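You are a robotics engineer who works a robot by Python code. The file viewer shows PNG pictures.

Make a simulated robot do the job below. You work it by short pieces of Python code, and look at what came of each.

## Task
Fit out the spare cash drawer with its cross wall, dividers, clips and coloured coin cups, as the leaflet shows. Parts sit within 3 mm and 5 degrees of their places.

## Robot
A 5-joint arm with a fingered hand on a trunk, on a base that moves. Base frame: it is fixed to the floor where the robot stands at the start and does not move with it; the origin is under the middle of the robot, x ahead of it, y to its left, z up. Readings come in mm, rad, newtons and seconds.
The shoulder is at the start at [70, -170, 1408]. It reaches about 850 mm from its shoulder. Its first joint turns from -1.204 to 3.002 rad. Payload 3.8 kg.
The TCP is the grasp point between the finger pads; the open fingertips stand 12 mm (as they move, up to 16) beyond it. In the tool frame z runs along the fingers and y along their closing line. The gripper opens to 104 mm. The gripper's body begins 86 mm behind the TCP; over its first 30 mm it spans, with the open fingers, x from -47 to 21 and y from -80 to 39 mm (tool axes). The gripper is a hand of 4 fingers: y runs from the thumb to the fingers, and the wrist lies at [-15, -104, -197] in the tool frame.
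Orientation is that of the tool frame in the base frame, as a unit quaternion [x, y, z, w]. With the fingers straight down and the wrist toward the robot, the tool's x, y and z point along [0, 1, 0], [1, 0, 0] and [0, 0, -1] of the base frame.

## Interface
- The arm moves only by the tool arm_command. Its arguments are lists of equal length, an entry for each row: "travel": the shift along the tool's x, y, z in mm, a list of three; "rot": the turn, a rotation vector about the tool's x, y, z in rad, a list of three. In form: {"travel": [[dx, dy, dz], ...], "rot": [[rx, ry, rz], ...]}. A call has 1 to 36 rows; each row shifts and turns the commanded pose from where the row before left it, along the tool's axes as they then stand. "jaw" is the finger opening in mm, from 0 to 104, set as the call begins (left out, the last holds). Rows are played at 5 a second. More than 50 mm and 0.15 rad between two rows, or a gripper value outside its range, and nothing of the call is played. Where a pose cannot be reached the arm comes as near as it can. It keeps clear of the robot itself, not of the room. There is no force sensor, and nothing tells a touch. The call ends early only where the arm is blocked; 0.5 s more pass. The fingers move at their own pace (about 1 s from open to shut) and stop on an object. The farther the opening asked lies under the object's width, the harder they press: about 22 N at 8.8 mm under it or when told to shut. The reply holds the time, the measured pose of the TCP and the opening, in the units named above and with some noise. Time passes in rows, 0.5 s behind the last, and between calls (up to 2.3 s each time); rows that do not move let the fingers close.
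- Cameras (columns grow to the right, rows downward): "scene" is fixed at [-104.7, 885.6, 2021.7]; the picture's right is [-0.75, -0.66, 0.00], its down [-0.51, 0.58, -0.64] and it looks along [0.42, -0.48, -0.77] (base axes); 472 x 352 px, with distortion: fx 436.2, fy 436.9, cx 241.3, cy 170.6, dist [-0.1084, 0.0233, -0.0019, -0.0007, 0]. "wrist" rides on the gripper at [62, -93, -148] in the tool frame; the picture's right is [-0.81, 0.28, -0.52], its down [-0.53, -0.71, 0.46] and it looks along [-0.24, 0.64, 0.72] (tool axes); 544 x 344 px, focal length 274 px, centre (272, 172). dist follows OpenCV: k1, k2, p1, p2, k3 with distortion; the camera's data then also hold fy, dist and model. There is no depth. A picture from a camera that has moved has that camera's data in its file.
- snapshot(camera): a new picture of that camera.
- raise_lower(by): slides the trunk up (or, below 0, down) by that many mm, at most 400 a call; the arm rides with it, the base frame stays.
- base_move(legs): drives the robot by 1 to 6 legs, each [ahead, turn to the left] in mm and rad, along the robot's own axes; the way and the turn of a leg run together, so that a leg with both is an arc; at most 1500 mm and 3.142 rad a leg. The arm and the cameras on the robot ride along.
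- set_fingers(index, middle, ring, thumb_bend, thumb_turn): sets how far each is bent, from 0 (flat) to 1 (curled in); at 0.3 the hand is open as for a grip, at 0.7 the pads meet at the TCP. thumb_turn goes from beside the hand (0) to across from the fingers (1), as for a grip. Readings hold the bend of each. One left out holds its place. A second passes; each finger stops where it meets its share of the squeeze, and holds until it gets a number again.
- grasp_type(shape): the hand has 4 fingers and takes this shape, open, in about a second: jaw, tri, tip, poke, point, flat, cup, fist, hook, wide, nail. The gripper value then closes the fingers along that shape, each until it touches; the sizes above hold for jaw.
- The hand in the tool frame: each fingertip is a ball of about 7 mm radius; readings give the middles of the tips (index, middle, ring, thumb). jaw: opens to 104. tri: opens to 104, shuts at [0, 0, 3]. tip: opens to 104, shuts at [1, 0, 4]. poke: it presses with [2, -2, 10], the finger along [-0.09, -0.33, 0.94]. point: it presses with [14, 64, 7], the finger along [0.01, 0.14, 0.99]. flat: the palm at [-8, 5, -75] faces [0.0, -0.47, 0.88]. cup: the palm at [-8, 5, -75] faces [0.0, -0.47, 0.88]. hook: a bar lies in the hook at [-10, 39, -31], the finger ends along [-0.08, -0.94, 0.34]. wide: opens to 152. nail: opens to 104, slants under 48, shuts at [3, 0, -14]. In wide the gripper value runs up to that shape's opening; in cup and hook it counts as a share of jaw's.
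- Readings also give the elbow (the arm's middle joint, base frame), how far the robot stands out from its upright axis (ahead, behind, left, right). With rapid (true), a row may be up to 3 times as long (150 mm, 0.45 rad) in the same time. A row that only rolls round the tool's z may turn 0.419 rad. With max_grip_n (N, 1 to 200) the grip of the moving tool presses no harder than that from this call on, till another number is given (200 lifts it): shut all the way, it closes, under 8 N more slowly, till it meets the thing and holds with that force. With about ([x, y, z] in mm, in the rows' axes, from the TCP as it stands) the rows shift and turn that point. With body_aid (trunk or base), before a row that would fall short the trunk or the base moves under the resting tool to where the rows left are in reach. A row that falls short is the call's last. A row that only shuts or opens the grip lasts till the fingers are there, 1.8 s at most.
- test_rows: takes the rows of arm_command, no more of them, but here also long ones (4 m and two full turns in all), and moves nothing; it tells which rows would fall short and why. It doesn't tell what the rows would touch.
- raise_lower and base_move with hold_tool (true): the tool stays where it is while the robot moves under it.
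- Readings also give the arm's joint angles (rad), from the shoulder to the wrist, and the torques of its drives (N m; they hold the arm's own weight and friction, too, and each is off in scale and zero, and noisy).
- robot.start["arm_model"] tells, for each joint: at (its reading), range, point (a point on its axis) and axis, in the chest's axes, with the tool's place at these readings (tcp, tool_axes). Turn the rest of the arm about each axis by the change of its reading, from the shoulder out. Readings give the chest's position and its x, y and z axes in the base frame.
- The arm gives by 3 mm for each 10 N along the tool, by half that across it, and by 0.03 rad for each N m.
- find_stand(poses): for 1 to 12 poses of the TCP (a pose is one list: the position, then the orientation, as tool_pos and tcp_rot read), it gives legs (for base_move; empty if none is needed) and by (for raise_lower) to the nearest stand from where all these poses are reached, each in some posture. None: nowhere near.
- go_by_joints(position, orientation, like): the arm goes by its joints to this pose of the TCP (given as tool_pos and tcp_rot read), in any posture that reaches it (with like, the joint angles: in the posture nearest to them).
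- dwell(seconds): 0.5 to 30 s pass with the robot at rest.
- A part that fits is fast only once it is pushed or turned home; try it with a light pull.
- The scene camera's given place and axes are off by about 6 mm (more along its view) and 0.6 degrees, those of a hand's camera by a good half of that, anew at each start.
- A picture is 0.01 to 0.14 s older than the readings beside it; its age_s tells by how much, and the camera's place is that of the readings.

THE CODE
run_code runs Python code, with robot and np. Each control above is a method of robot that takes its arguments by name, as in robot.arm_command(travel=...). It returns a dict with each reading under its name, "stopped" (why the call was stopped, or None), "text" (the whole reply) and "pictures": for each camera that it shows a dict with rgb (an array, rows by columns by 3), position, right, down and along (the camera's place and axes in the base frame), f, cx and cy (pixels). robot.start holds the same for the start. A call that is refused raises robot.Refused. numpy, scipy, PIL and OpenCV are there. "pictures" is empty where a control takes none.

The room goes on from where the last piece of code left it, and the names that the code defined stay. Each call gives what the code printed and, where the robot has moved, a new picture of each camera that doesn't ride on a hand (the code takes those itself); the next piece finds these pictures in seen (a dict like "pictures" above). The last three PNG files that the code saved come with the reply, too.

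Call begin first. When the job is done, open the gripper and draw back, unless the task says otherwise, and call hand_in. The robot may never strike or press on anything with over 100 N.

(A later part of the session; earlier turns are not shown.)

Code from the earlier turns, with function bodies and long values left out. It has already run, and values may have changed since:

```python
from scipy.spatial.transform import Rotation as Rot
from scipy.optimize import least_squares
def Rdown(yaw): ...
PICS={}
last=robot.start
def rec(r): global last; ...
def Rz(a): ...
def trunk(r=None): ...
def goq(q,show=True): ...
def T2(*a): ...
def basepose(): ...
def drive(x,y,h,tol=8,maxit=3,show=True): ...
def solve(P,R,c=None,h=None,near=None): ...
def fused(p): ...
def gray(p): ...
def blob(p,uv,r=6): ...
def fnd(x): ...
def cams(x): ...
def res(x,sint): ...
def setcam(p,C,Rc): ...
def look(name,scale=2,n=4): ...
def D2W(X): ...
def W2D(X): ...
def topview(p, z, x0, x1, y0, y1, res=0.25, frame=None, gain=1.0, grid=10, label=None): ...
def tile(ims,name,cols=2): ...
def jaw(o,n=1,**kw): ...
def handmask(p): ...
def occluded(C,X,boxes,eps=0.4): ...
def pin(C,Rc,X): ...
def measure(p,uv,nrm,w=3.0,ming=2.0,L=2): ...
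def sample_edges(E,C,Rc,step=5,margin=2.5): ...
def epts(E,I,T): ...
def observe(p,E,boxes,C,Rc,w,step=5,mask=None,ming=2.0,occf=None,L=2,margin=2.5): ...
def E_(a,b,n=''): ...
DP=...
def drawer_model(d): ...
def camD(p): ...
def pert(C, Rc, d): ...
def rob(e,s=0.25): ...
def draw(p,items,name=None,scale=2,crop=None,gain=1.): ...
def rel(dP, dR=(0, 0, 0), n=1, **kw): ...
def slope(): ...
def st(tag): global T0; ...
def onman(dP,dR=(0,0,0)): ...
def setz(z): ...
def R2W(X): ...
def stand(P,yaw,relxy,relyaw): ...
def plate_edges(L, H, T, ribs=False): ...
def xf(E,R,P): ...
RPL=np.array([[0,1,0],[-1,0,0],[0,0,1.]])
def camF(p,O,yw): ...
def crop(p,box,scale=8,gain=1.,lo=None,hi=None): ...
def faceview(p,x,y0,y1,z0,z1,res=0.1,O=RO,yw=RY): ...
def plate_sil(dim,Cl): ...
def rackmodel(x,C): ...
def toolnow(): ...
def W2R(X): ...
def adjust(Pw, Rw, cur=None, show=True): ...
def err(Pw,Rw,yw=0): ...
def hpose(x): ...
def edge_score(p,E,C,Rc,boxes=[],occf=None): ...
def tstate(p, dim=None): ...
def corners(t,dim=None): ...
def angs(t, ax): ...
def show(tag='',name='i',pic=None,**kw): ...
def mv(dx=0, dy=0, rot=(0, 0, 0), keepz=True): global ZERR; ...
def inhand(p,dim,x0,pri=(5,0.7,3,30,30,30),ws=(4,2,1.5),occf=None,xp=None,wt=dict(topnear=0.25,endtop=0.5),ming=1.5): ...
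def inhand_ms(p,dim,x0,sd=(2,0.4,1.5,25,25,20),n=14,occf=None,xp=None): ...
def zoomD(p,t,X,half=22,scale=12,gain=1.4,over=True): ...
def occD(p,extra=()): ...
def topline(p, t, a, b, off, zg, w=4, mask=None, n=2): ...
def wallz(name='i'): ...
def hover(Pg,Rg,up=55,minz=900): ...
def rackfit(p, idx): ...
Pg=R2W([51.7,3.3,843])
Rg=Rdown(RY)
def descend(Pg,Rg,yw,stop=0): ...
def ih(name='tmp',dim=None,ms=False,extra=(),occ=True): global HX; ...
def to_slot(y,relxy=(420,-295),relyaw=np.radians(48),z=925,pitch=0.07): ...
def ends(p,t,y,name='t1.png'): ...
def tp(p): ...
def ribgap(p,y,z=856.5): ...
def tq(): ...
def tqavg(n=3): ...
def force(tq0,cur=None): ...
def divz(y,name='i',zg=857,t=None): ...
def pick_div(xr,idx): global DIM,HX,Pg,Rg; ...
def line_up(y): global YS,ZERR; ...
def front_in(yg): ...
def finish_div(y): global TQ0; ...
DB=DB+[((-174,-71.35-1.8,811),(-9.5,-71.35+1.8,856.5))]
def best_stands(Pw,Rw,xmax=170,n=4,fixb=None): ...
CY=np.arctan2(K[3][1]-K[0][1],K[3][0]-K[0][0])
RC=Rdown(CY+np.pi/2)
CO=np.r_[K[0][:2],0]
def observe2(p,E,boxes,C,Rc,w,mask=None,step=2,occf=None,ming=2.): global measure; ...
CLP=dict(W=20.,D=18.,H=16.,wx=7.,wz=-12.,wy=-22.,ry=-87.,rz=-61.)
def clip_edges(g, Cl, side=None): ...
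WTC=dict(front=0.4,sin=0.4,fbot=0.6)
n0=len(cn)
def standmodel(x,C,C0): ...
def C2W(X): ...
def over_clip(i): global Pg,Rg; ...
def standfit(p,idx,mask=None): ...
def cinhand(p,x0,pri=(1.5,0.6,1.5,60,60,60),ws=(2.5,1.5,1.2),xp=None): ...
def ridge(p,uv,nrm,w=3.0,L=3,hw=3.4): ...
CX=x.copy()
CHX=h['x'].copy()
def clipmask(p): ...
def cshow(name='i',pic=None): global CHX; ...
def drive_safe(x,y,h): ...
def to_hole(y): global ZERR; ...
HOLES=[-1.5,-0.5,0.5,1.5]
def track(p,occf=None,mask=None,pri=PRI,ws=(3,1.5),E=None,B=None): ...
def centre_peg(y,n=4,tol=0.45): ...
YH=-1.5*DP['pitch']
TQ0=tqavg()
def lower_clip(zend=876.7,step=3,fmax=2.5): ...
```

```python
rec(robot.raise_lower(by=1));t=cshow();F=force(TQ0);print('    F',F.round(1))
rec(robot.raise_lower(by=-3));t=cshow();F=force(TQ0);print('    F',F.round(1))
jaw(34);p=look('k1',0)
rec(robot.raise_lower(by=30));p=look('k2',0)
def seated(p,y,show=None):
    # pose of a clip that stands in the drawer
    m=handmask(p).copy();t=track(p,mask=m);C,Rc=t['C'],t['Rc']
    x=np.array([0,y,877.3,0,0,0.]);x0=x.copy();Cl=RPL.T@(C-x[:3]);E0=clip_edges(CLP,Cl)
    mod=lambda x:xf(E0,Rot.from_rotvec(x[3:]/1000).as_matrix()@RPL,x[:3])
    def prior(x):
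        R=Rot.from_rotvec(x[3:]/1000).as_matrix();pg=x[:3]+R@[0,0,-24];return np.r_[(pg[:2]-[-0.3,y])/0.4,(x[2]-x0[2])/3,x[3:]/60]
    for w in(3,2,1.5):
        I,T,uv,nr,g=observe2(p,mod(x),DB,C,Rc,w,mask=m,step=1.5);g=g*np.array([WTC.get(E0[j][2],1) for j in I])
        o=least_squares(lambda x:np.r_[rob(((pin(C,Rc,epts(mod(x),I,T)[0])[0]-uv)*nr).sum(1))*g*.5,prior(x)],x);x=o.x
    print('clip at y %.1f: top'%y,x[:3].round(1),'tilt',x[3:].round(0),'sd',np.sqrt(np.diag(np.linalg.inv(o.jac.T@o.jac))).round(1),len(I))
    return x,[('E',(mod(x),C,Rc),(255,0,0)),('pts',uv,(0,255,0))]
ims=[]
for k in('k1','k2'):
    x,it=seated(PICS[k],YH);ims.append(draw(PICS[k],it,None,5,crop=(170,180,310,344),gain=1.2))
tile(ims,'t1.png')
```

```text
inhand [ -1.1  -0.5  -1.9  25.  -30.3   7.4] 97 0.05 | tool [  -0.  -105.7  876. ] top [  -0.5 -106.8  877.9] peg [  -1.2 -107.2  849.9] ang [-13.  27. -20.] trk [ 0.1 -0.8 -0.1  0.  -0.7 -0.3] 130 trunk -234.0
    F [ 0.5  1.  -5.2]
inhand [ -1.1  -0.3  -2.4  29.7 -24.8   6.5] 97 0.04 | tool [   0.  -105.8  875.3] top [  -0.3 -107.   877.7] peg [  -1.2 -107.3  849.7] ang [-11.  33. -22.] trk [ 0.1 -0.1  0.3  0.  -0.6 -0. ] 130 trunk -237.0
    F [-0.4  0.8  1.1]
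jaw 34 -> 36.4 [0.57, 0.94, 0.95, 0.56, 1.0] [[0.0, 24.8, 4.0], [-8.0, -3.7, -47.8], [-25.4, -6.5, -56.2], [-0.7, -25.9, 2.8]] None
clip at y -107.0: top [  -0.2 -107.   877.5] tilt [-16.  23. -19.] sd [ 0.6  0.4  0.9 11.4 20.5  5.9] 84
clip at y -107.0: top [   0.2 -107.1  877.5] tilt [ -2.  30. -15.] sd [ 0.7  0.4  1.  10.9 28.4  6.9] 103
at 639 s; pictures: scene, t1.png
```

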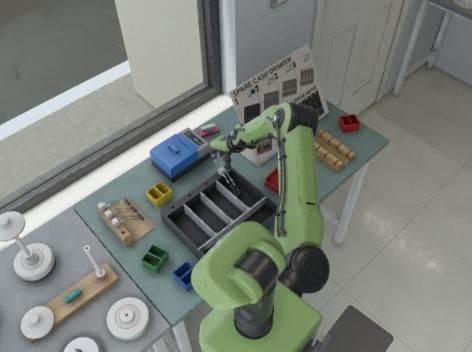

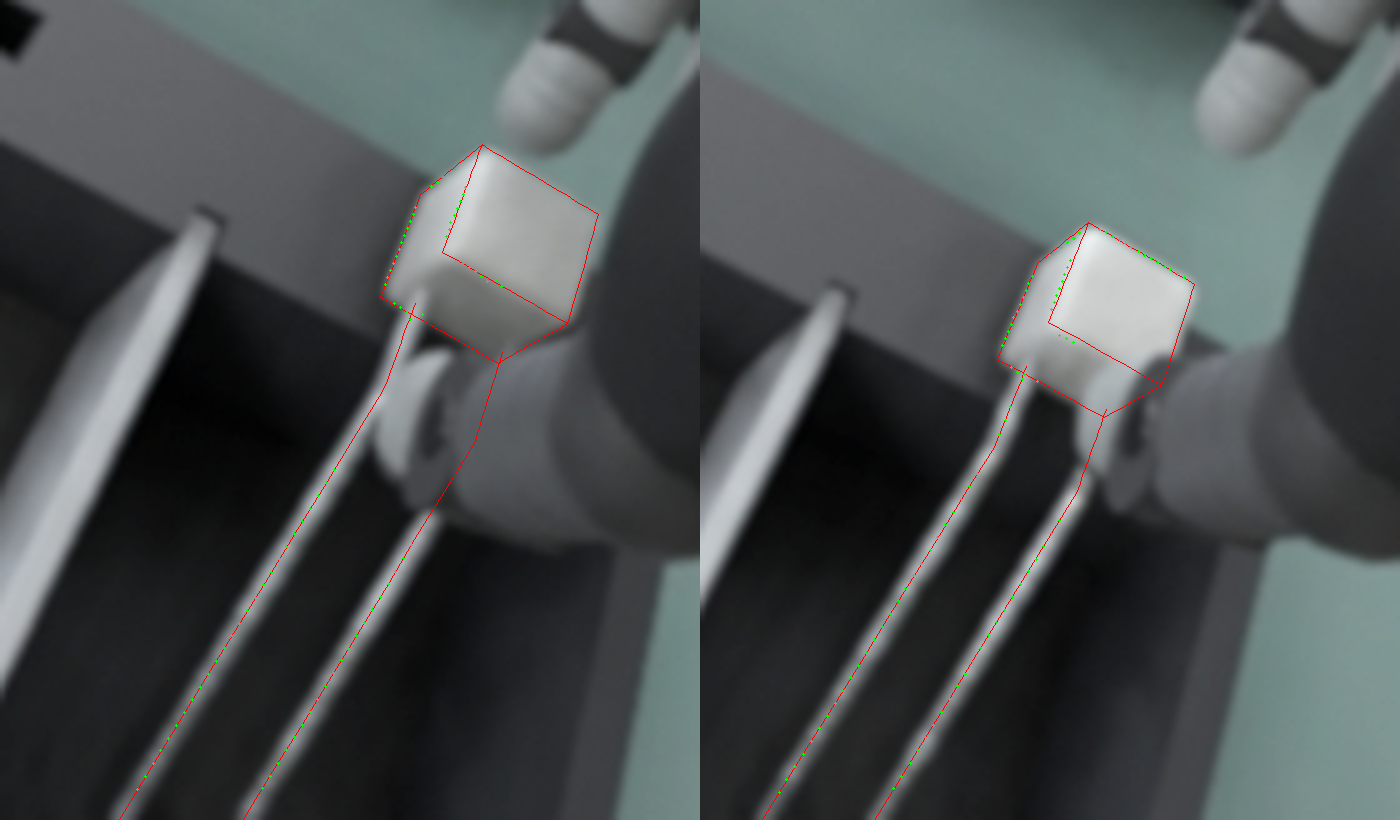

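```python
def pick_clip(i):
    global CHX,TQ0
    setz(1480);jaw(36)
    q,z=solve(C2W([42*i,0,950]),RC,np.array([135,330,0.]),1.05);goq(q,False)
    drive_safe(135,330,1.05)
    p=over_clip(i);a=crop(p,(205,160,345,290),4.5,lo=0,hi=220)
    jaw(24);jaw(0,n=5,max_grip_n=12);p=look('c5',0);h=cinhand(p,[-0.4,-0.3,-2.7,0,0,0],ws=(3.5,2,1.5));print('in stand',h['x'].round(1),h['peg'].round(1),last['opening'])
    assert 12<last['opening']<20
    TQ0=tqavg(2)
    for by in(6,14,30):
        rec(robot.raise_lower(by=by));F=force(TQ0);assert F[2]>-4,F
    p=look('c6',0);h=cinhand(p,h['x'],ws=(3.5,2,1.5),xp=[-0.4,-0.3,-2.7,0,0,0]);CHX=h['x'];print('lifted',h['x'].round(1),h['peg'].round(1),last['opening'])
    tile([a,crop(p,(205,160,345,290),4.5,lo=0,hi=220)],'t1.png')
pick_clip(1)
```

```text
jaw 36 -> 35.8 [0.56, 0.93, 0.95, 0.57, 1.0] [[-0.1, 25.1, 4.2], [-8.1, -3.6, -46.6], [-25.4, -6.5, -56.2], [0.1, -26.5, 2.6]] None
legs [[0.0, 1.56], [-470.95, 0.0], [0.0, -0.66]] -> [ 20.6   182.8     0.912] None
legs [[0.0, -0.01]] -> [ 21.3   181.5     0.899] None
in [137.    328.4     1.052] None
q [-0.79  2.17  1.76  0.12  1.84] 1200 {'leaf': 293, 'low': 880} {'leaf': 270, 'low': 845}
t 660.9 stop None tcp [711.0, 583.2, 904.7] rot [0.046, 0.999, -0.003, 0.002] open 36.2 q [-0.798  2.178  1.761  0.112  1.848] chest [137.5, 327.7, 1201.9] base [139.1, 329.8, 1.055]
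stand corr [ 0.4  0.3  0.3  0.3 -0.2 -0.8] 128
err [-0.8 -0.3 34.5] [-5.6 -1.9 -2.1] trunk -208.0
adjust [0.79 0.17 1.75] [5.7 1.4 2.2] None
err [ 1.6  1.1 35.7] [ 6.2 -1.3 -1.1] trunk -208.0
err [ 0.7  0.4 14. ] [ 4.4 -1.8 -2.5] trunk -230.0
err [ 0.8  0.5 14. ] [ 4.4 -1.9 -2.4] trunk -230.0
adjust [-0.8  -0.41 -0.94] [-4.2  2.4  2.4] None
err [-1.  -1.  12.6] [-3.   1.4  6. ] trunk -230.0
err [ 0.1 -0.2  0.1] [0.7 2.9 6.2] trunk -243.0
stand corr [ 0.1  0.4  0.   1.   0.6 -2.4] 152
true err [0.2 0.2 0.1]
jaw 24 -> 29.5 [0.61, 0.96, 0.98, 0.59, 1.0] [[0.8, 19.1, 1.7], [-7.6, -3.7, -51.8], [-25.1, -6.2, -59.8], [0.7, -20.6, 1.3]] None
jaw 0 -> 29.4 [0.61, 0.96, 0.98, 0.59, 1.0] [[0.8, 19.1, 1.7], [-7.6, -3.7, -51.8], [-25.1, -6.2, -59.8], [0.7, -20.6, 1.3]] None
in stand [  2.3   0.4  -5.  -59.8 -21.   -2.4] [ 1.7  2.1 22.9] 29.4
Traceback (most recent call last):
  File "code94", line 15, in <module>
    pick_clip(1)
    ~~~~~~~~~^^^
  File "code94", line 9, in pick_clip
    assert 12<last['opening']<20
           ^^^^^^^^^^^^^^^^^^^^^
AssertionError
at 673 s; pictures: scene
```

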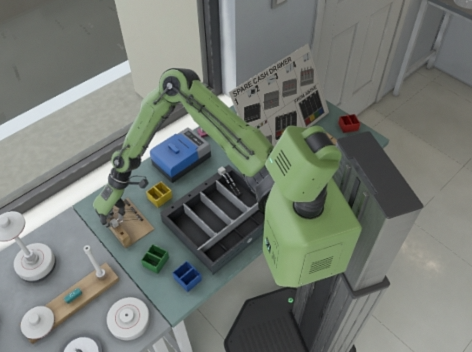

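```python
tile([crop(PICS[k],(205,160,345,290),4.8,lo=0,hi=220) for k in('c4','c5')],'t1.png');print(last['joint torques'],last['tool_pos'])
```

```text
[10.4, 7.63, 0.07, -2.21, 0.07, -0.16, 0.07] [711.3, 582.2, 869.1]
at 673 s; pictures: t1.png
```

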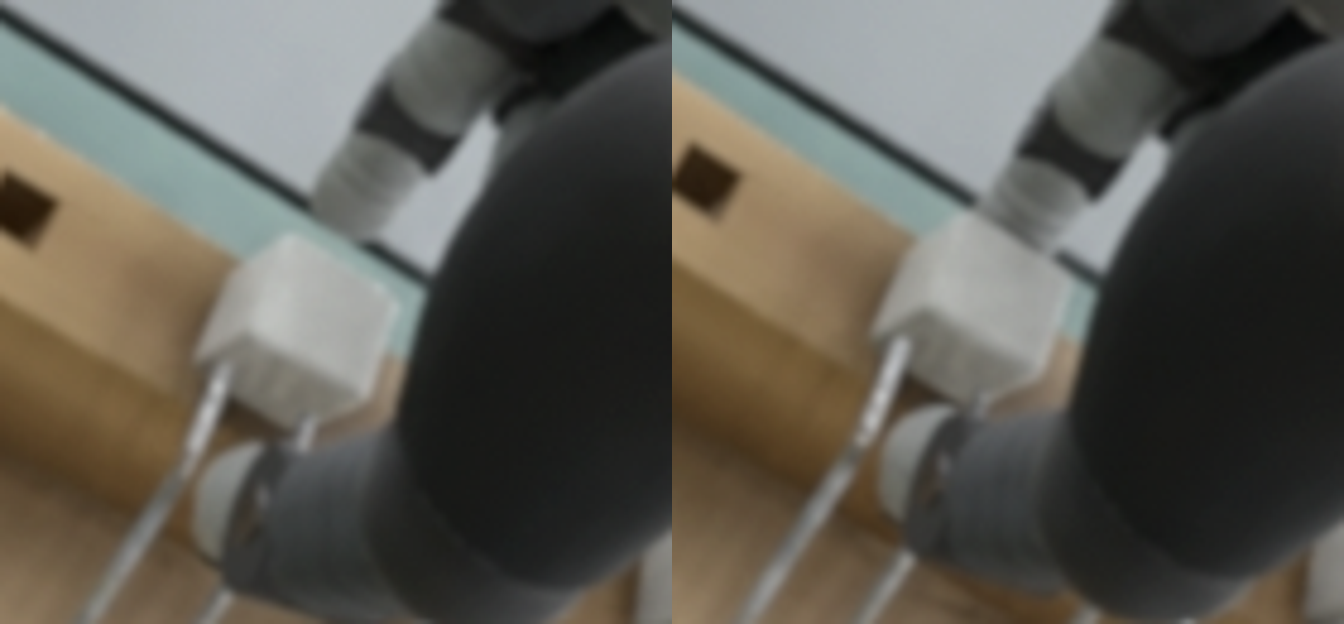

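```python
jaw(38);rec(robot.raise_lower(by=30));p=look('c7',0)
def refit_stand(names,idx,init=(0,0,0)):
    global CO,CY
    x=np.array(init,float);piv=np.array([64,-30,0.])
    def cam(p,x):
        C0,R0=camF(p,CO,CY);Z=Rz(x[2]/1000);return (C0-piv-[x[0],x[1],0])@Z+piv,R0@Z
    for w in(4,2.5,1.5):
        OB=[]
        for k in names:
            p=PICS[k];C,Rc=cam(p,x);E,B=standmodel(CX,C,camF(p,CO,CY)[0]);E=[e for e in E if int(round((e[0][0]-1.7)/42)) in idx];B=[B[i] for i in idx]
            I,T,uv,nr,g=observe2(p,E,B,C,Rc,w);OB.append((p,epts(E,I,T)[0],uv,nr,g*np.array([WTC.get(E[j][2],1) for j in I]),E))
        o=least_squares(lambda x:np.concatenate([rob(((pin(*cam(p,x),X)[0]-uv)*nr).sum(1))*g*.5 for p,X,uv,nr,g,E in OB]),x);x=o.x
    p,X,uv,nr,g,E=OB[-1];draw(p,[('E',(E,*cam(p,x)),(255,0,0))],'t2.png',4,crop=(150,170,440,344))
    print('stand shift',x.round(2),'cost',round(o.cost),len(uv))
    Z=Rz(x[2]/1000);CO=C2W(piv+[x[0],x[1],0]-Z@piv);CY=CY+x[2]/1000;return x
CO0,CY0=CO.copy(),CY
refit_stand(['c7'],[1,2,3],(0,5,0));print(CO,CO0)
```

```text
jaw 38 -> 36.6 [0.54, 0.93, 0.95, 0.56, 1.0] [[0.8, 27.5, 3.8], [-9.5, -4.5, -48.0], [-24.5, -7.5, -56.1], [0.0, -27.9, 2.6]] None
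stand shift [-0.63  4.13  2.55] cost 13 124
[667.377 591.268   0.   ] [667.687 587.245   0.   ]
at 676 s; pictures: scene, t2.png
```

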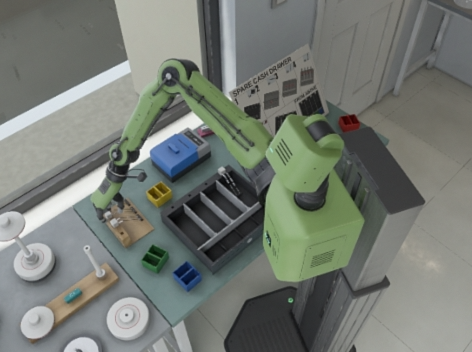

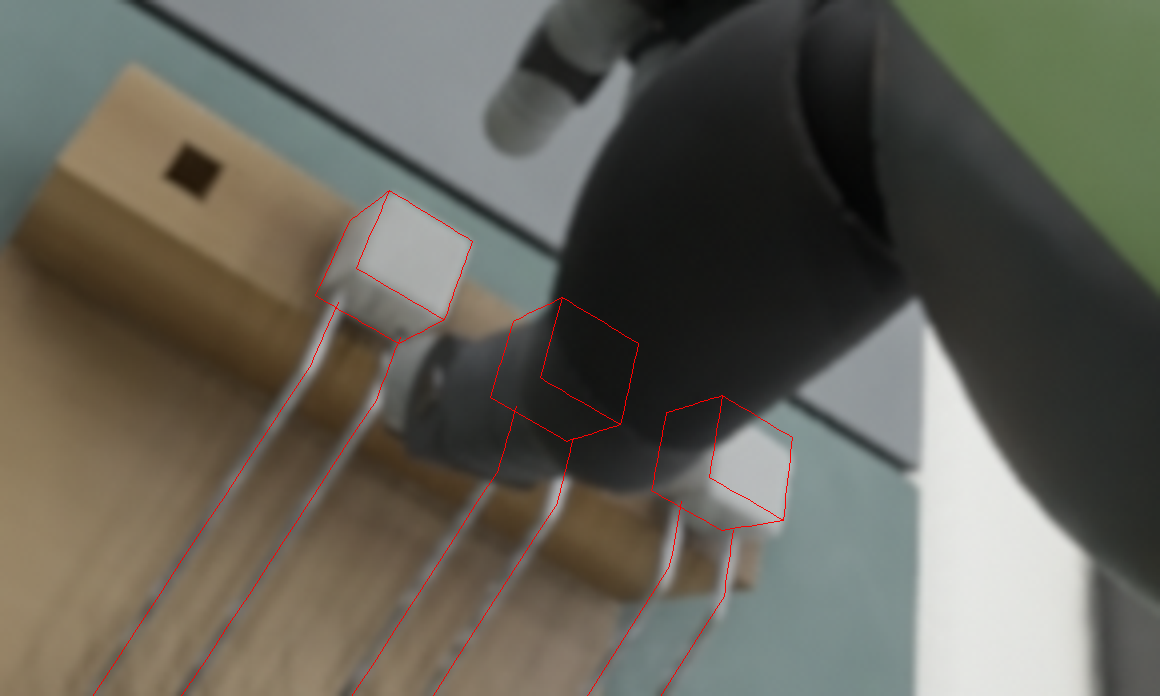

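```python
CO,CY=CO0.copy(),CY0
refit_stand(['c7'],[1,2,3],(0,3.5,-35));print(CO,np.degrees(CY))
```

```text
stand shift [ -0.84   3.77 -10.45] cost 18 130
[667.614 591.709   0.   ] -6.328225241511614
at 676 s; pictures: t2.png
```

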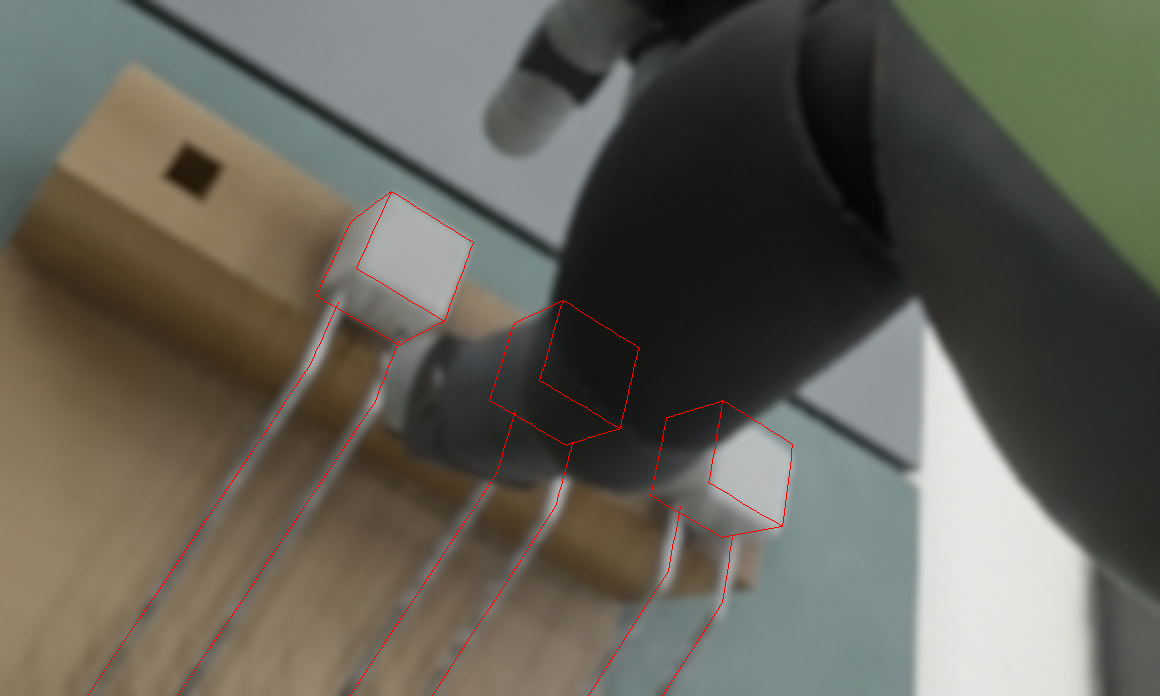

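```python
def fit_one(p,i):
    C,Rc=camF(p,CO,CY);x=CX[n0+1+3*i:n0+4+3*i].copy();E0=clip_edges(CLP,C-[42*i+2,0,871])
    mod=lambda x:xf(E0,Rz(x[2]/1000),np.array([x[0],x[1],CX[n0]]))
    for w in(3.5,2,1.5):
        I,T,uv,nr,g=observe2(p,mod(x),[],C,Rc,w,step=1.5);g=g*np.array([WTC.get(E0[j][2],1)*(0.5 if E0[j][2]=='wire' else 1) for j in I])
        o=least_squares(lambda x:rob(((pin(C,Rc,epts(mod(x),I,T)[0])[0]-uv)*nr).sum(1))*g*.5,x);x=o.x
    print('clip',i,x.round(2),len(I),round(o.cost,1));p['it']=[('E',(mod(x),C,Rc),(255,0,0))];return x
def grab_clip(i,move=True):
    global Pg,Rg,CHX,TQ0
    Rg=Rdown(CY+np.pi/2+0.005)
    if move: hover(C2W([42*i+2+12,0,871]),Rg,up=30,minz=895)
    p=look('c3',0);x=fit_one(p,i);draw(p,p['it'],'t2.png',4,crop=(150,170,440,344))
    Pg=C2W([x[0]+0.3,x[1],871.2]);Rg=Rdown(CY+np.pi/2+x[2]/1000)
    adjust(Pg,Rg);descend(Pg,Rg,CY,stop=10)
    e,a=descend(Pg,Rg,CY)
    if e[2]<-0.5: rec(robot.raise_lower(by=1));e,a=err(Pg,Rg,CY)
    p=look('c4',0);a=crop(p,(205,160,345,290),4.5,lo=0,hi=220)
    jaw(24);assert last['opening']<27
    jaw(0,n=5,max_grip_n=12);p=look('c5',0);h=cinhand(p,[-0.4,-0.3,-1.5,0,0,0],ws=(3.5,2,1.5));print('in stand',h['x'].round(1),h['peg'].round(1),last['opening'])
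    assert 12<last['opening']<20
    TQ0=tqavg(2)
    for by in(6,14,30):
        rec(robot.raise_lower(by=by));F=force(TQ0);assert F[2]>-4,F
    p=look('c6',0);h=cinhand(p,h['x'],ws=(3.5,2,1.5),xp=[-0.4,-0.3,-1.5,0,0,0]);CHX=h['x'];print('lifted',h['x'].round(1),h['peg'].round(1),last['opening'])
    tile([a,crop(p,(205,160,345,290),4.5,lo=0,hi=220)],'t1.png')
grab_clip(1,move=False)
```

```text
clip 1 [43.84  0.1  17.72] 106 4.4
adjust [-0.04  4.39  3.39] [ -1.9  -4.5 -10.8] None
err [-0.2  0.6 32.2] [-1.8  0.1 -3.1] trunk -213.0
err [ 1.1  0.4 10.3] [-4.5 -0.3 -5.1] trunk -235.0
err [ 1.2  0.3 10.3] [-4.4 -0.2 -5.3] trunk -235.0
adjust [-1.19 -0.25  0.49] [4.5 0.  4.9] None
err [-0.3 -0.8  9.5] [ 1.8 -2.   0.1] trunk -235.0
err [-0.1 -0.2  0.1] [3.9 0.2 0.1] trunk -245.0
jaw 24 -> 23.8 [0.64, 0.98, 1.0, 0.61, 1.0] [[1.2, 16.3, 2.9], [-9.4, -2.5, -55.2], [-23.9, -5.7, -63.4], [0.1, -15.5, 1.9]] None
jaw 0 -> 19.7 [0.64, 1.0, 1.0, 0.63, 1.0] [[1.0, 15.0, 2.3], [-8.5, -1.8, -57.5], [-24.9, -5.0, -65.2], [-0.1, -14.7, 2.5]] None
in stand [  0.4  -0.5  -2.1   4.1  -5.2 -37. ] [ 0.2 -0.6 25.9] 20.0
Traceback (most recent call last):
  File "code98", line 27, in <module>
    grab_clip(1,move=False)
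    ~~~~~~~~~^^^^^^^^^^^^^^
  File "code98", line 21, in grab_clip
    assert 12<last['opening']<20
           ^^^^^^^^^^^^^^^^^^^^^
AssertionError
at 688 s; pictures: scene, t2.png
```

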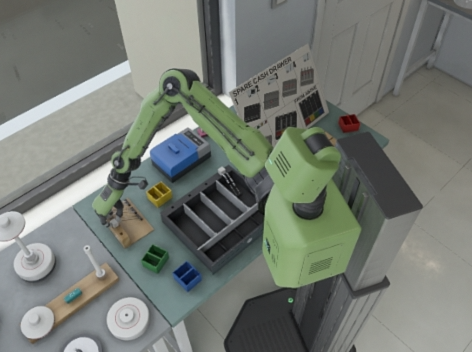

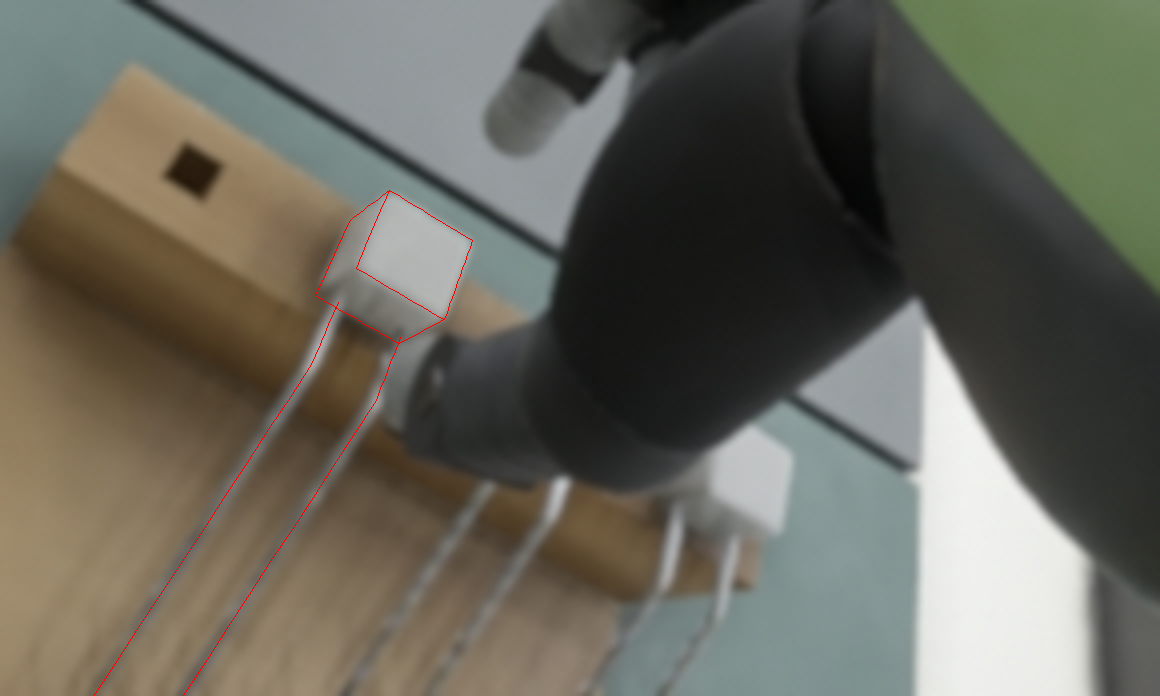

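```python
rec(robot.dwell(seconds=2));print(last['opening'],last['fingertips']);look('c5b',0)
tile([crop(PICS[k],(225,180,325,290),4.5,lo=0,hi=220) for k in('c4','c5b','k1')],'t1.png',3)
```

```text
20.0 [[1.0, 15.0, 2.3], [-8.5, -1.8, -57.5], [-24.9, -5.0, -65.2], [-0.1, -14.7, 2.5]]
at 691 s; pictures: scene, t1.png
```

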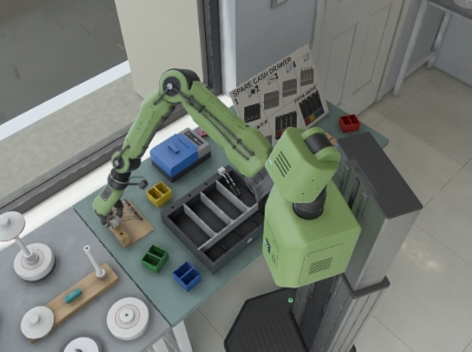

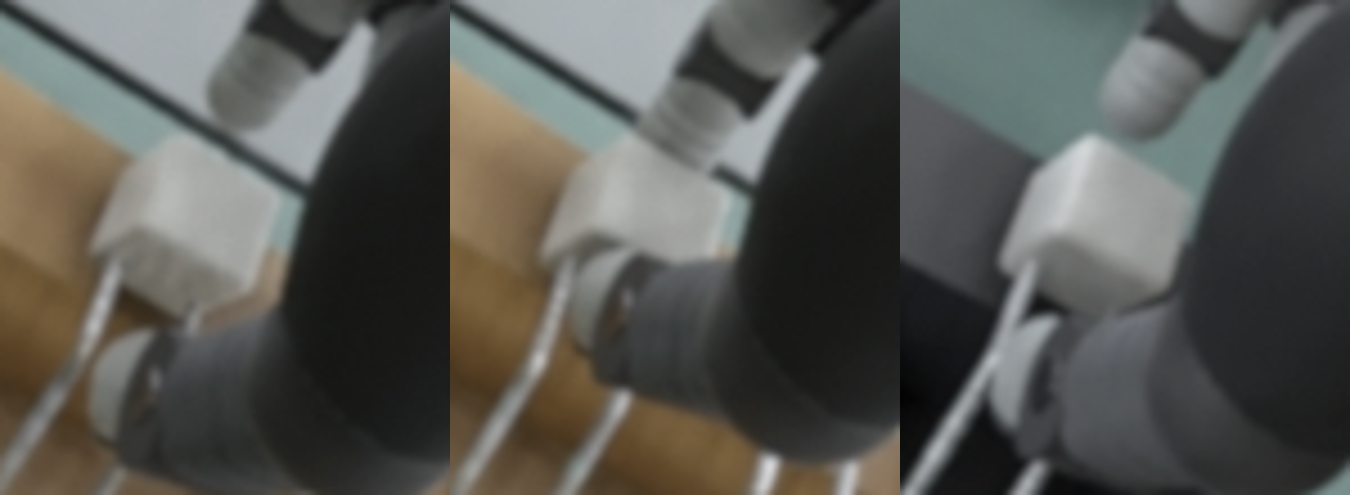

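```python
def lift_clip():
    global TQ0,CHX
    TQ0=tqavg(2);x=[-0.4,-0.3,-1.5,0,0,0]
    for by in(5,15,30):
        rec(robot.raise_lower(by=by));F=force(TQ0);p=look('c6',0);h=cinhand(p,x,ws=(3.5,2,1.5),xp=[-0.4,-0.3,-1.5,0,0,0]);x=h['x'];print('lifted',by,x.round(1),h['peg'].round(1),last['opening'],F.round(1))
        assert F[2]>-4 and x[2]<0.8
    CHX=x;crop(p,(195,170,335,344),4.5,lo=0,hi=220).save('t1.png')
lift_clip()
```

```text
lifted 5 [  0.6  -0.6  -1.4  14.6   8.1 -18.8] [ 0.8 -1.  26.6] 19.8 [-0.5  0.6 -1.9]
lifted 15 [  0.4  -0.6  -1.3   8.2   7.3 -23. ] [ 0.6 -0.8 26.7] 19.8 [-1.2  2.3 -4. ]
lifted 30 [  0.4  -0.3  -0.9  32.   16.7 -22.3] [ 0.8 -1.2 27. ] 19.8 [-0.3  0.  -3.7]
at 696 s; pictures: scene, t1.png
```

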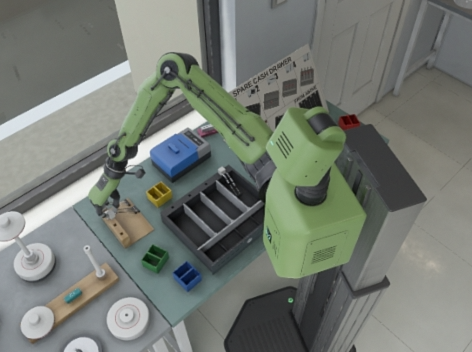

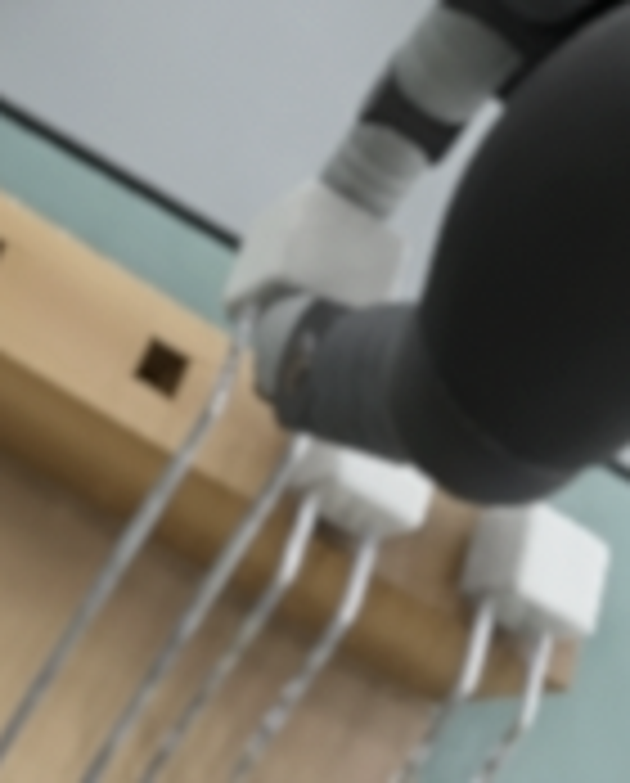

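```python
for k in('k1','k2'):
    p=PICS[k];print(k,'tool z - trunk',round(p['trk']['P'][2]-trunk(p['state']),1),'(free on the way down 1111.6 to 1111.9; in the pull 1110.0)')
for i in range(3):
    rec(robot.dwell(seconds=2));p=look('c6',0);h=cinhand(p,CHX,ws=(3,2,1.5),xp=[-0.4,-0.3,-1.5,0,0,0]);CHX=h['x'];print(CHX.round(1),last['opening'],last['fingertips'][0],last['fingertips'][3])
```

```text
k1 tool z - trunk 1112.0 (free on the way down 1111.6 to 1111.9; in the pull 1110.0)
k2 tool z - trunk 1111.6 (free on the way down 1111.6 to 1111.9; in the pull 1110.0)
[  0.1  -0.3  -1.8  49.   13.  -24.8] 19.1 [0.0, 15.0, 3.4] [0.5, -14.3, 1.4]
[  0.1  -0.2  -1.8  49.1  14.6 -25.2] 19.1 [0.0, 15.0, 3.4] [0.5, -14.3, 1.4]
[ -0.1  -0.3  -1.   41.8  14.7 -31.2] 18.6 [-0.4, 14.0, 2.6] [0.5, -15.1, 1.7]
at 704 s; pictures: scene
```

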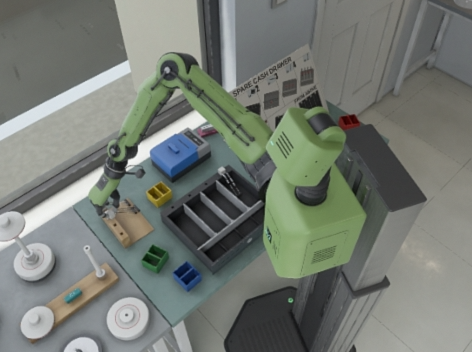

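```python
XP=[0,-0.3,-1.5,20,0,-15]
def cshow(name='i',pic=None):
    global CHX
    p=look(name,0);h=cinhand(p,CHX,ws=(3,2,1.5),xp=XP);CHX=h['x']
    t=track(p,mask=clipmask(p));R,P=hpose(h['x']);t['Rp']=t['R']@R;t['Pp']=t['R']@P+t['P'];t['peg']=t['R']@h['peg']+t['P']
    print('inhand',h['x'].round(1),round(h['med'],2),'| tool',t['P'].round(1),'top',t['Pp'].round(1),'peg',t['peg'].round(1),'ang',angs(t,RPL).round(0),'trk',t['x'].round(1),'off %.1f'%(t['P'][2]-trunk()))
    if pic: draw(p,[('pts',t['uv'],(255,0,0)),('pts',h['uv'],(0,255,0))],pic+'.png',2.4,gain=1.2)
    return t
def centre_peg(y,n=5,tol=0.45):
    t=cshow()
    for i in range(n):
        e=np.array([-0.4,y])-t['peg'][:2]
        if np.abs(e).max()<tol:break
        mv(e[0]*0.8,e[1]*0.8);t=cshow()
    return t
def clip_line_up(y):
    global YH
    YH=y;t=cshow();a=angs(t,RPL)
    mv(-0.4-t['peg'][0],YH-t['peg'][1],(-a[0],-(a[1]-5)*0.7,-a[2]));t=cshow()
    rec(robot.raise_lower(by=-round(t['Pp'][2]-894)));t=cshow();a=angs(t,RPL)
    if max(abs(a[0]),abs(a[2]))>12: mv(0,0,(-a[0],0,-a[2]))
    t=centre_peg(YH);draw(PICS['i'],[('pts',t['uv'],(255,0,0)),('pts',PICS['i']['ih']['uv'],(0,255,0))],'t1.png',2.4,gain=1.2);return t
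def add_clip_box(y):
    global DB,HOLES
    DB=DB+[((-10,y-11.5,858.3),(10,y+11.5,879)),((-30,y-9,859),(-9,y+9,867))];HOLES=[k for k in HOLES if abs(k*DP['pitch']-y)>5]
add_clip_box(-1.5*DP['pitch'])
to_hole(-0.5*DP['pitch']);t=clip_line_up(-0.5*DP['pitch'])
```

```text
[ 28.2 725.6   0. ] [-0.98  2.35  1.46  0.04  2.42] 1241 [ -0.85   0.26 -11.78   0.03   0.03   0.06   0.17] {'leaf': 170, 'low': 850}
back [ 18.6 178.3   0.9] None
legs [[0.0, 0.65], [547.43, 0.0], [0.0, -1.55]] -> [ 26.7   730.     -0.007] None
t 723.3 stop None tcp [609.3, 275.7, 946.8] rot [0.737, 0.676, 0.0, 0.001] open 16.8 q [-0.976  2.351  1.438  0.063  2.416] chest [26.4, 731.5, 1237.6] base [27.6, 730.1, -0.006]
inhand [ -0.4  -0.6  -0.8 -13.9 -27.5 -55.4] 0.11 | tool [ -0.1 -36.1 945.6] top [ -0.7 -36.5 946.4] peg [ -0.3 -37.3 918.4] ang [-29. -14.  55.] trk [ 0.3 -0.5 -0.1 -0.3 -0.4 -0.1] off 1118.6
inhand [ -0.   -0.3  -0.4  -8.  -19.   -5.4] 0.06 | tool [ -0.2 -34.1 944.6] top [ -0.5 -34.1 945. ] peg [ -0.6 -33.9 917. ] ang [  8.   2. -44.] trk [ 0.3 -0.2 -0.7 -0.2 -0.4 -0.2] off 1110.6
inhand [ -0.1  -0.5  -0.1 -17.9 -21.6 -12.9] 0.06 | tool [ -0.  -34.3 893.5] top [ -0.5 -34.3 893.6] peg [ -0.3 -34.2 865.6] ang [  6.  -7. -38.] trk [-0.7 -0.9  0.2 -0.5 -0.3  0.2] off 1110.5
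inhand [ -0.1  -0.4  -0.1 -16.2 -19.8 -13.4] 0.06 | tool [ -0.8 -34.8 893.5] top [ -1.3 -34.9 893.6] peg [ -1.2 -34.8 865.6] ang [  5.  -3. -10.] trk [ 0.3  0.1  0.6 -0.1 -0.5  0.2] off 1117.5
inhand [ -0.3  -0.3  -0.5   4.6 -28.9 -68.5] 0.13 | tool [  0.2 -35.1 893.8] top [ -0.1 -35.4 894.3] peg [ -0.6 -35.6 866.3] ang [-4. 18. 54.] trk [ 0.  -0.2 -0.3  0.7 -0.5 -0.5] off 1118.8
at 732 s; pictures: scene, t1.png
```

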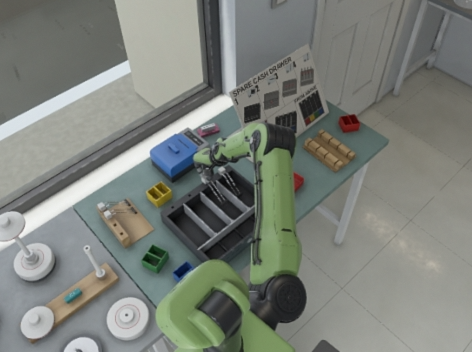

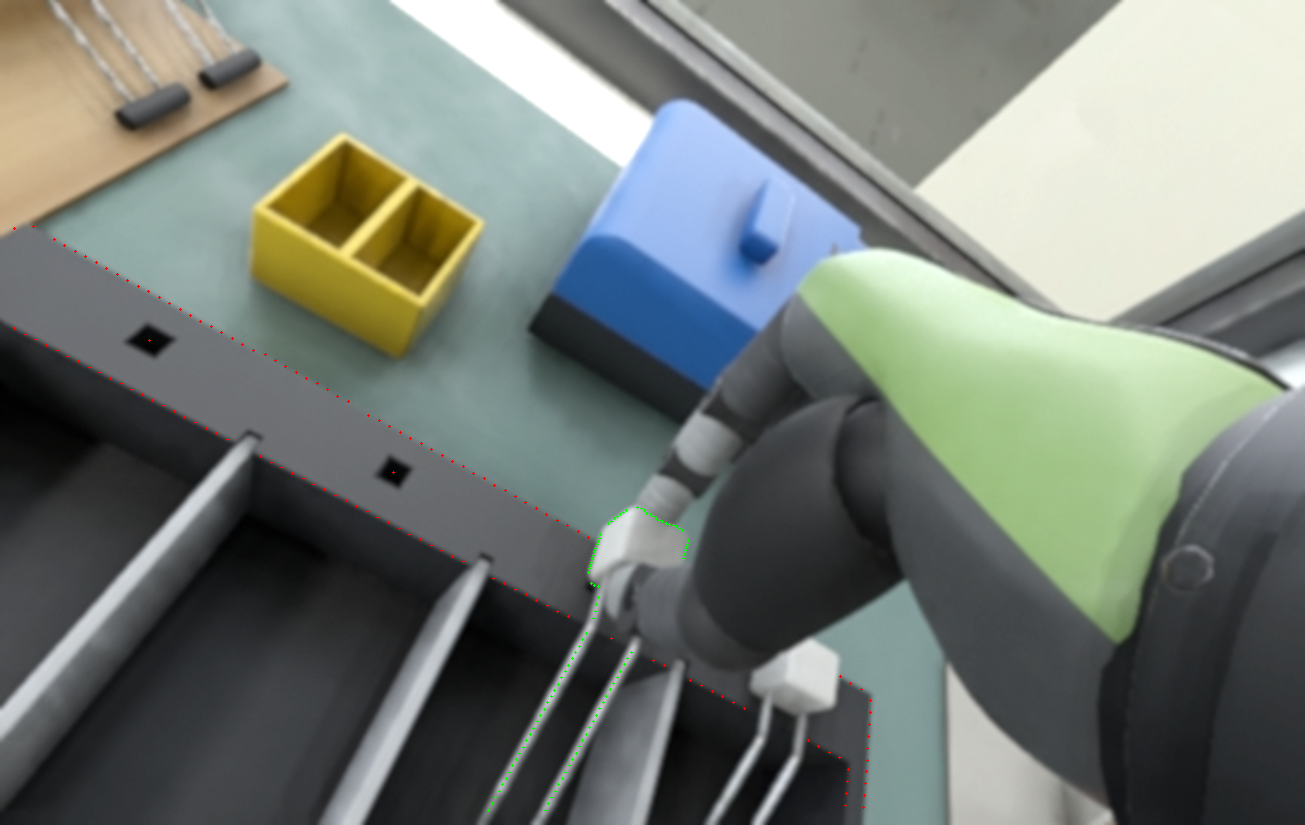

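```python
def lower_clip(zend=881.5,step=3):
    t=PICS['i']['trk'];off=t['P'][2]-trunk()
    for i in range(14):
        s_=min(step,max(1,round(t['Pp'][2]-zend)));rec(robot.raise_lower(by=-s_));t=cshow()
        lag=t['P'][2]-trunk()-off
        if lag>1.3: print('lag',round(lag,1));break
        if t['Pp'][2]<zend+0.6:break
    return t
t=lower_clip()
draw(PICS['i'],[],'t1.png',5,crop=(170,170,380,344),gain=1.2)
```

```text
inhand [  0.2  -0.2  -0.5   9.5 -22.4 -26.1] 0.09 | tool [ -0.1 -35.5 890.6] top [ -0.3 -35.3 891.1] peg [ -0.9 -35.4 863.2] ang [-1. 24.  9.] trk [ 0.3 -0.3  0.6  0.2 -0.5 -0.2] off 1118.6
inhand [  0.2  -0.2  -0.5  22.2 -29.6 -17.3] 0.1 | tool [ -0.2 -35.5 888.2] top [ -0.3 -35.3 888.7] peg [ -1.4 -35.5 860.7] ang [-7. 37.  1.] trk [ 0.9 -0.2  0.9  0.5 -0.7 -0.3] off 1119.2
inhand [  0.3  -0.3  -0.5  30.3 -42.9 -16.5] 0.1 | tool [  0.1 -35.2 884.6] top [ -0.1 -34.9 885.1] peg [ -1.4 -35.5 857.1] ang [-20.  46.   1.] trk [ 1.  -0.6  0.4  0.5 -0.7 -0.5] off 1118.6
inhand [  0.2  -0.2  -0.5  27.7 -33.  -15.3] 0.12 | tool [ -0.1 -35.4 881.4] top [ -0.3 -35.2 881.9] peg [ -1.5 -35.4 853.9] ang [-10.  43.  -0.] trk [ 0.8 -1.   0.5  0.3 -0.7 -0.4] off 1118.4
at 736 s; pictures: scene, t1.png
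```

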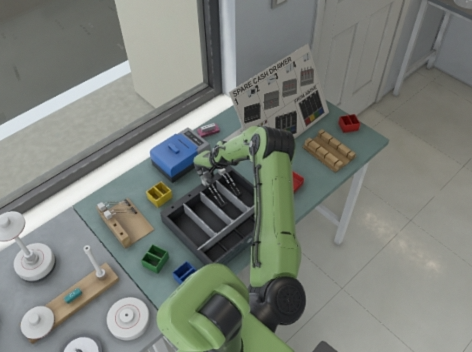

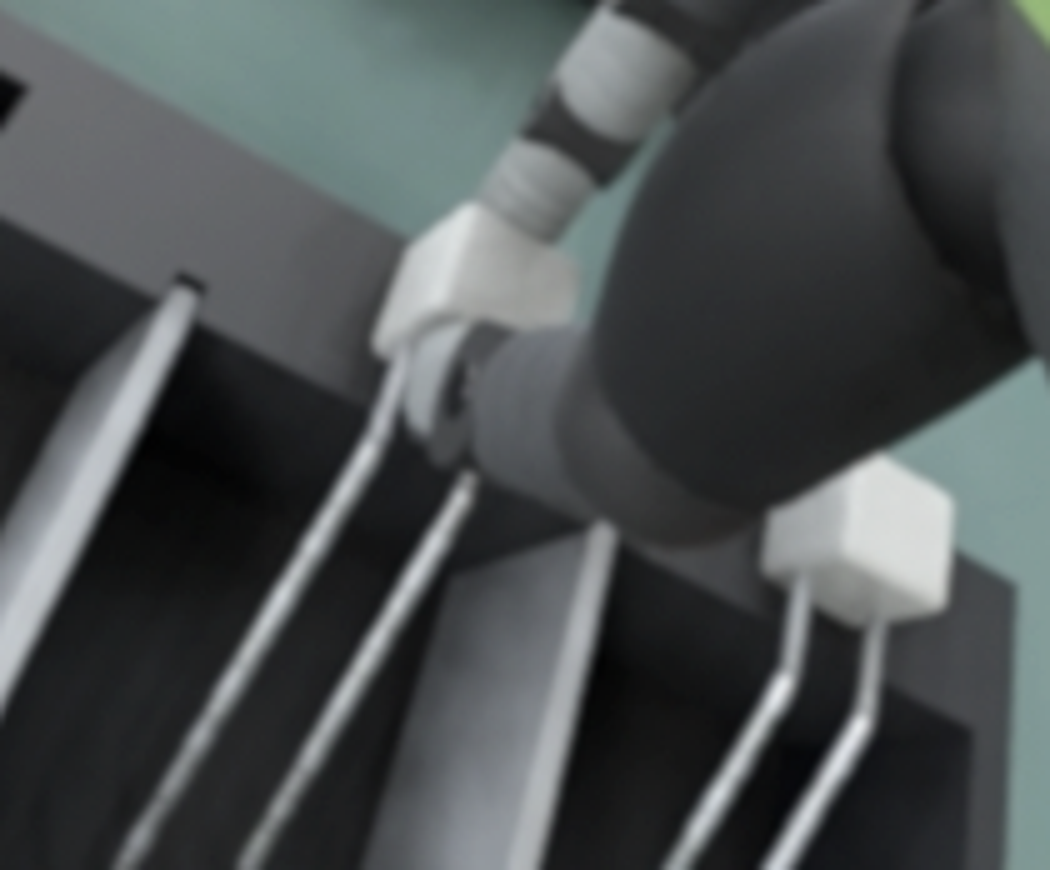

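```python
def push_home(pull=True):
    t=PICS['i']['trk'];off=t['P'][2]-trunk()
    for i in range(8):
        rec(robot.raise_lower(by=-2));t=cshow();lag=t['P'][2]-trunk()-off;print('   lag %.1f'%lag)
        if lag>3.4:break
    ztop=t['Pp'][2]
    rec(robot.raise_lower(by=round(lag)));t=cshow()
    for i in range(2):
        rec(robot.raise_lower(by=1));t=cshow();lag=t['P'][2]-trunk()-off;print('   pull lag %.1f'%lag)
    rec(robot.raise_lower(by=-2));t=cshow();return lag
mv(-0.9,-0.2);t=cshow()
lag=push_home()
```

```text
inhand [  0.3  -0.2  -0.6  10.6 -41.9 -16.8] 0.1 | tool [ -0.8 -35.2 882.2] top [ -1.  -34.9 882.7] peg [ -1.7 -35.3 854.8] ang [-17.  24.   3.] trk [ 0.3 -0.4  0.1  1.1 -0.7 -1.2] off 1118.2
inhand [  0.3  -0.2  -0.6  11.5 -30.4 -16. ] 0.09 | tool [ -1.  -35.4 879.9] top [ -1.2 -35.1 880.5] peg [ -1.9 -35.4 852.5] ang [-9. 26. -1.] trk [ 0.3  0.   0.3  0.2 -0.6  0.1] off 1117.9
   lag -0.2
inhand [  0.3  -0.1  -0.7   7.  -38.7 -13.2] 0.08 | tool [ -0.9 -35.6 878.1] top [ -1.1 -35.3 878.7] peg [ -1.6 -35.8 850.8] ang [-15.  20.  -2.] trk [-0.  -0.6 -0.   0.6 -0.6 -0.5] off 1118.1
   lag -0.1
inhand [  0.5  -0.3  -1.1   5.6 -36.3 -15.7] 0.07 | tool [ -0.8 -35.9 877.4] top [ -1.  -35.4 878.5] peg [ -1.6 -35.8 850.5] ang [-15.  19.  -2.] trk [ 0.2 -0.2  0.5  0.1 -0.6 -0.2] off 1119.4
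   lag 1.2
inhand [  0.4  -0.3  -1.5   4.9 -39.3 -16.2] 0.08 | tool [ -0.8 -35.8 876.9] top [ -1.  -35.5 878.4] peg [ -1.4 -35.9 850.4] ang [-16.  15.  -1.] trk [ 0.3 -0.2  0.4  0.1 -0.7  0.2] off 1120.9
   lag 2.7
inhand [  0.3  -0.4  -1.6  20.7 -39.4 -10.4] 0.07 | tool [ -0.2 -35.9 876.4] top [ -0.6 -35.6 878. ] peg [ -1.4 -36.  850. ] ang [-13.  29.  -3.] trk [ 0.5 -0.7  0.3  0.  -0.7  0. ] off 1122.4
   lag 4.2
inhand [  0.4  -0.4  -1.1  14.  -40.  -10.8] 0.07 | tool [ -0.4 -35.9 877. ] top [ -0.7 -35.6 878.1] peg [ -1.4 -35.9 850.1] ang [-13.  24.  -2.] trk [ 0.5 -0.3  0.1  0.9 -0.7 -0.8] off 1119.0
inhand [  0.1  -0.2  -1.4   6.9 -45.4  -7.7] 0.06 | tool [ -0.9 -35.4 877.2] top [ -1.2 -35.3 878.6] peg [ -1.6 -35.8 850.6] ang [-17.  17.  -3.] trk [-0.4 -0.7 -0.5  0.5 -0.6 -0. ] off 1118.2
   pull lag 0.0
inhand [  0.2  -0.3  -0.6   5.4 -41.  -10.4] 0.1 | tool [ -0.8 -35.6 878. ] top [ -1.  -35.4 878.5] peg [ -1.5 -35.8 850.5] ang [-14.  17.  -3.] trk [ 0.1 -0.5  0.5 -0.2 -0.6  0.3] off 1118.0
   pull lag -0.2
inhand [  0.1  -0.1  -1.4   2.7 -40.2 -12.3] 0.07 | tool [ -1.1 -35.3 877.4] top [ -1.2 -35.3 878.7] peg [ -1.6 -35.8 850.8] ang [-16.  16.  -2.] trk [ 0.6 -0.2  0.1  0.9 -0.8 -0.7] off 1119.4
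at 749 s; pictures: scene
```

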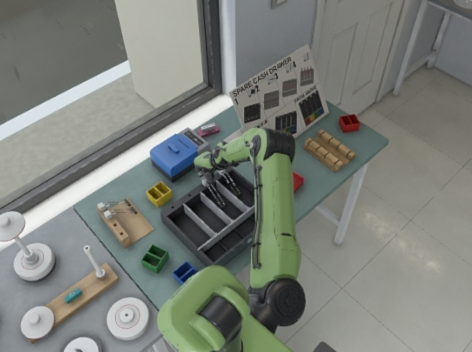

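```python
off=1118.2
for by in(3,1,1):
    rec(robot.raise_lower(by=by));t=cshow();print('   pull lag %.1f'%(t['P'][2]-trunk()-off))
rec(robot.raise_lower(by=-4));t=cshow()
```

```text
inhand [  0.3  -0.3  -0.3   6.5 -42.7 -10.2] 0.06 | tool [ -0.8 -35.7 878.1] top [ -1.1 -35.4 878.5] peg [ -1.6 -35.8 850.5] ang [-15.  18.  -2.] trk [-0.5 -0.2  0.2  0.5 -0.6 -0.6] off 1117.1
   pull lag -1.1
inhand [  0.1  -0.3  -0.2   5.5 -42.8 -10. ] 0.07 | tool [ -0.8 -35.5 878.3] top [ -1.1 -35.3 878.5] peg [ -1.6 -35.7 850.5] ang [-14.  16.  -1.] trk [-0.4 -0.2  0.   0.8 -0.6 -0.9] off 1116.3
   pull lag -1.9
inhand [ -0.1  -0.2  -0.9  14.5 -32.7 -14.5] 0.07 | tool [ -0.8 -35.6 881. ] top [ -1.  -35.7 881.9] peg [ -1.8 -35.9 853.9] ang [-6. 27.  2.] trk [ 0.2 -1.  -0.5  0.7 -0.7 -0.5] off 1118.0
   pull lag -0.2
inhand [  0.2  -0.3  -1.3   2.2 -36.4 -13.8] 0.07 | tool [ -1.  -35.5 877.5] top [ -1.2 -35.3 878.7] peg [ -1.7 -35.7 850.7] ang [-15.  18.  -3.] trk [ 0.6 -0.7  0.6  0.3 -0.7 -0.5] off 1118.5
at 755 s; pictures: scene
```

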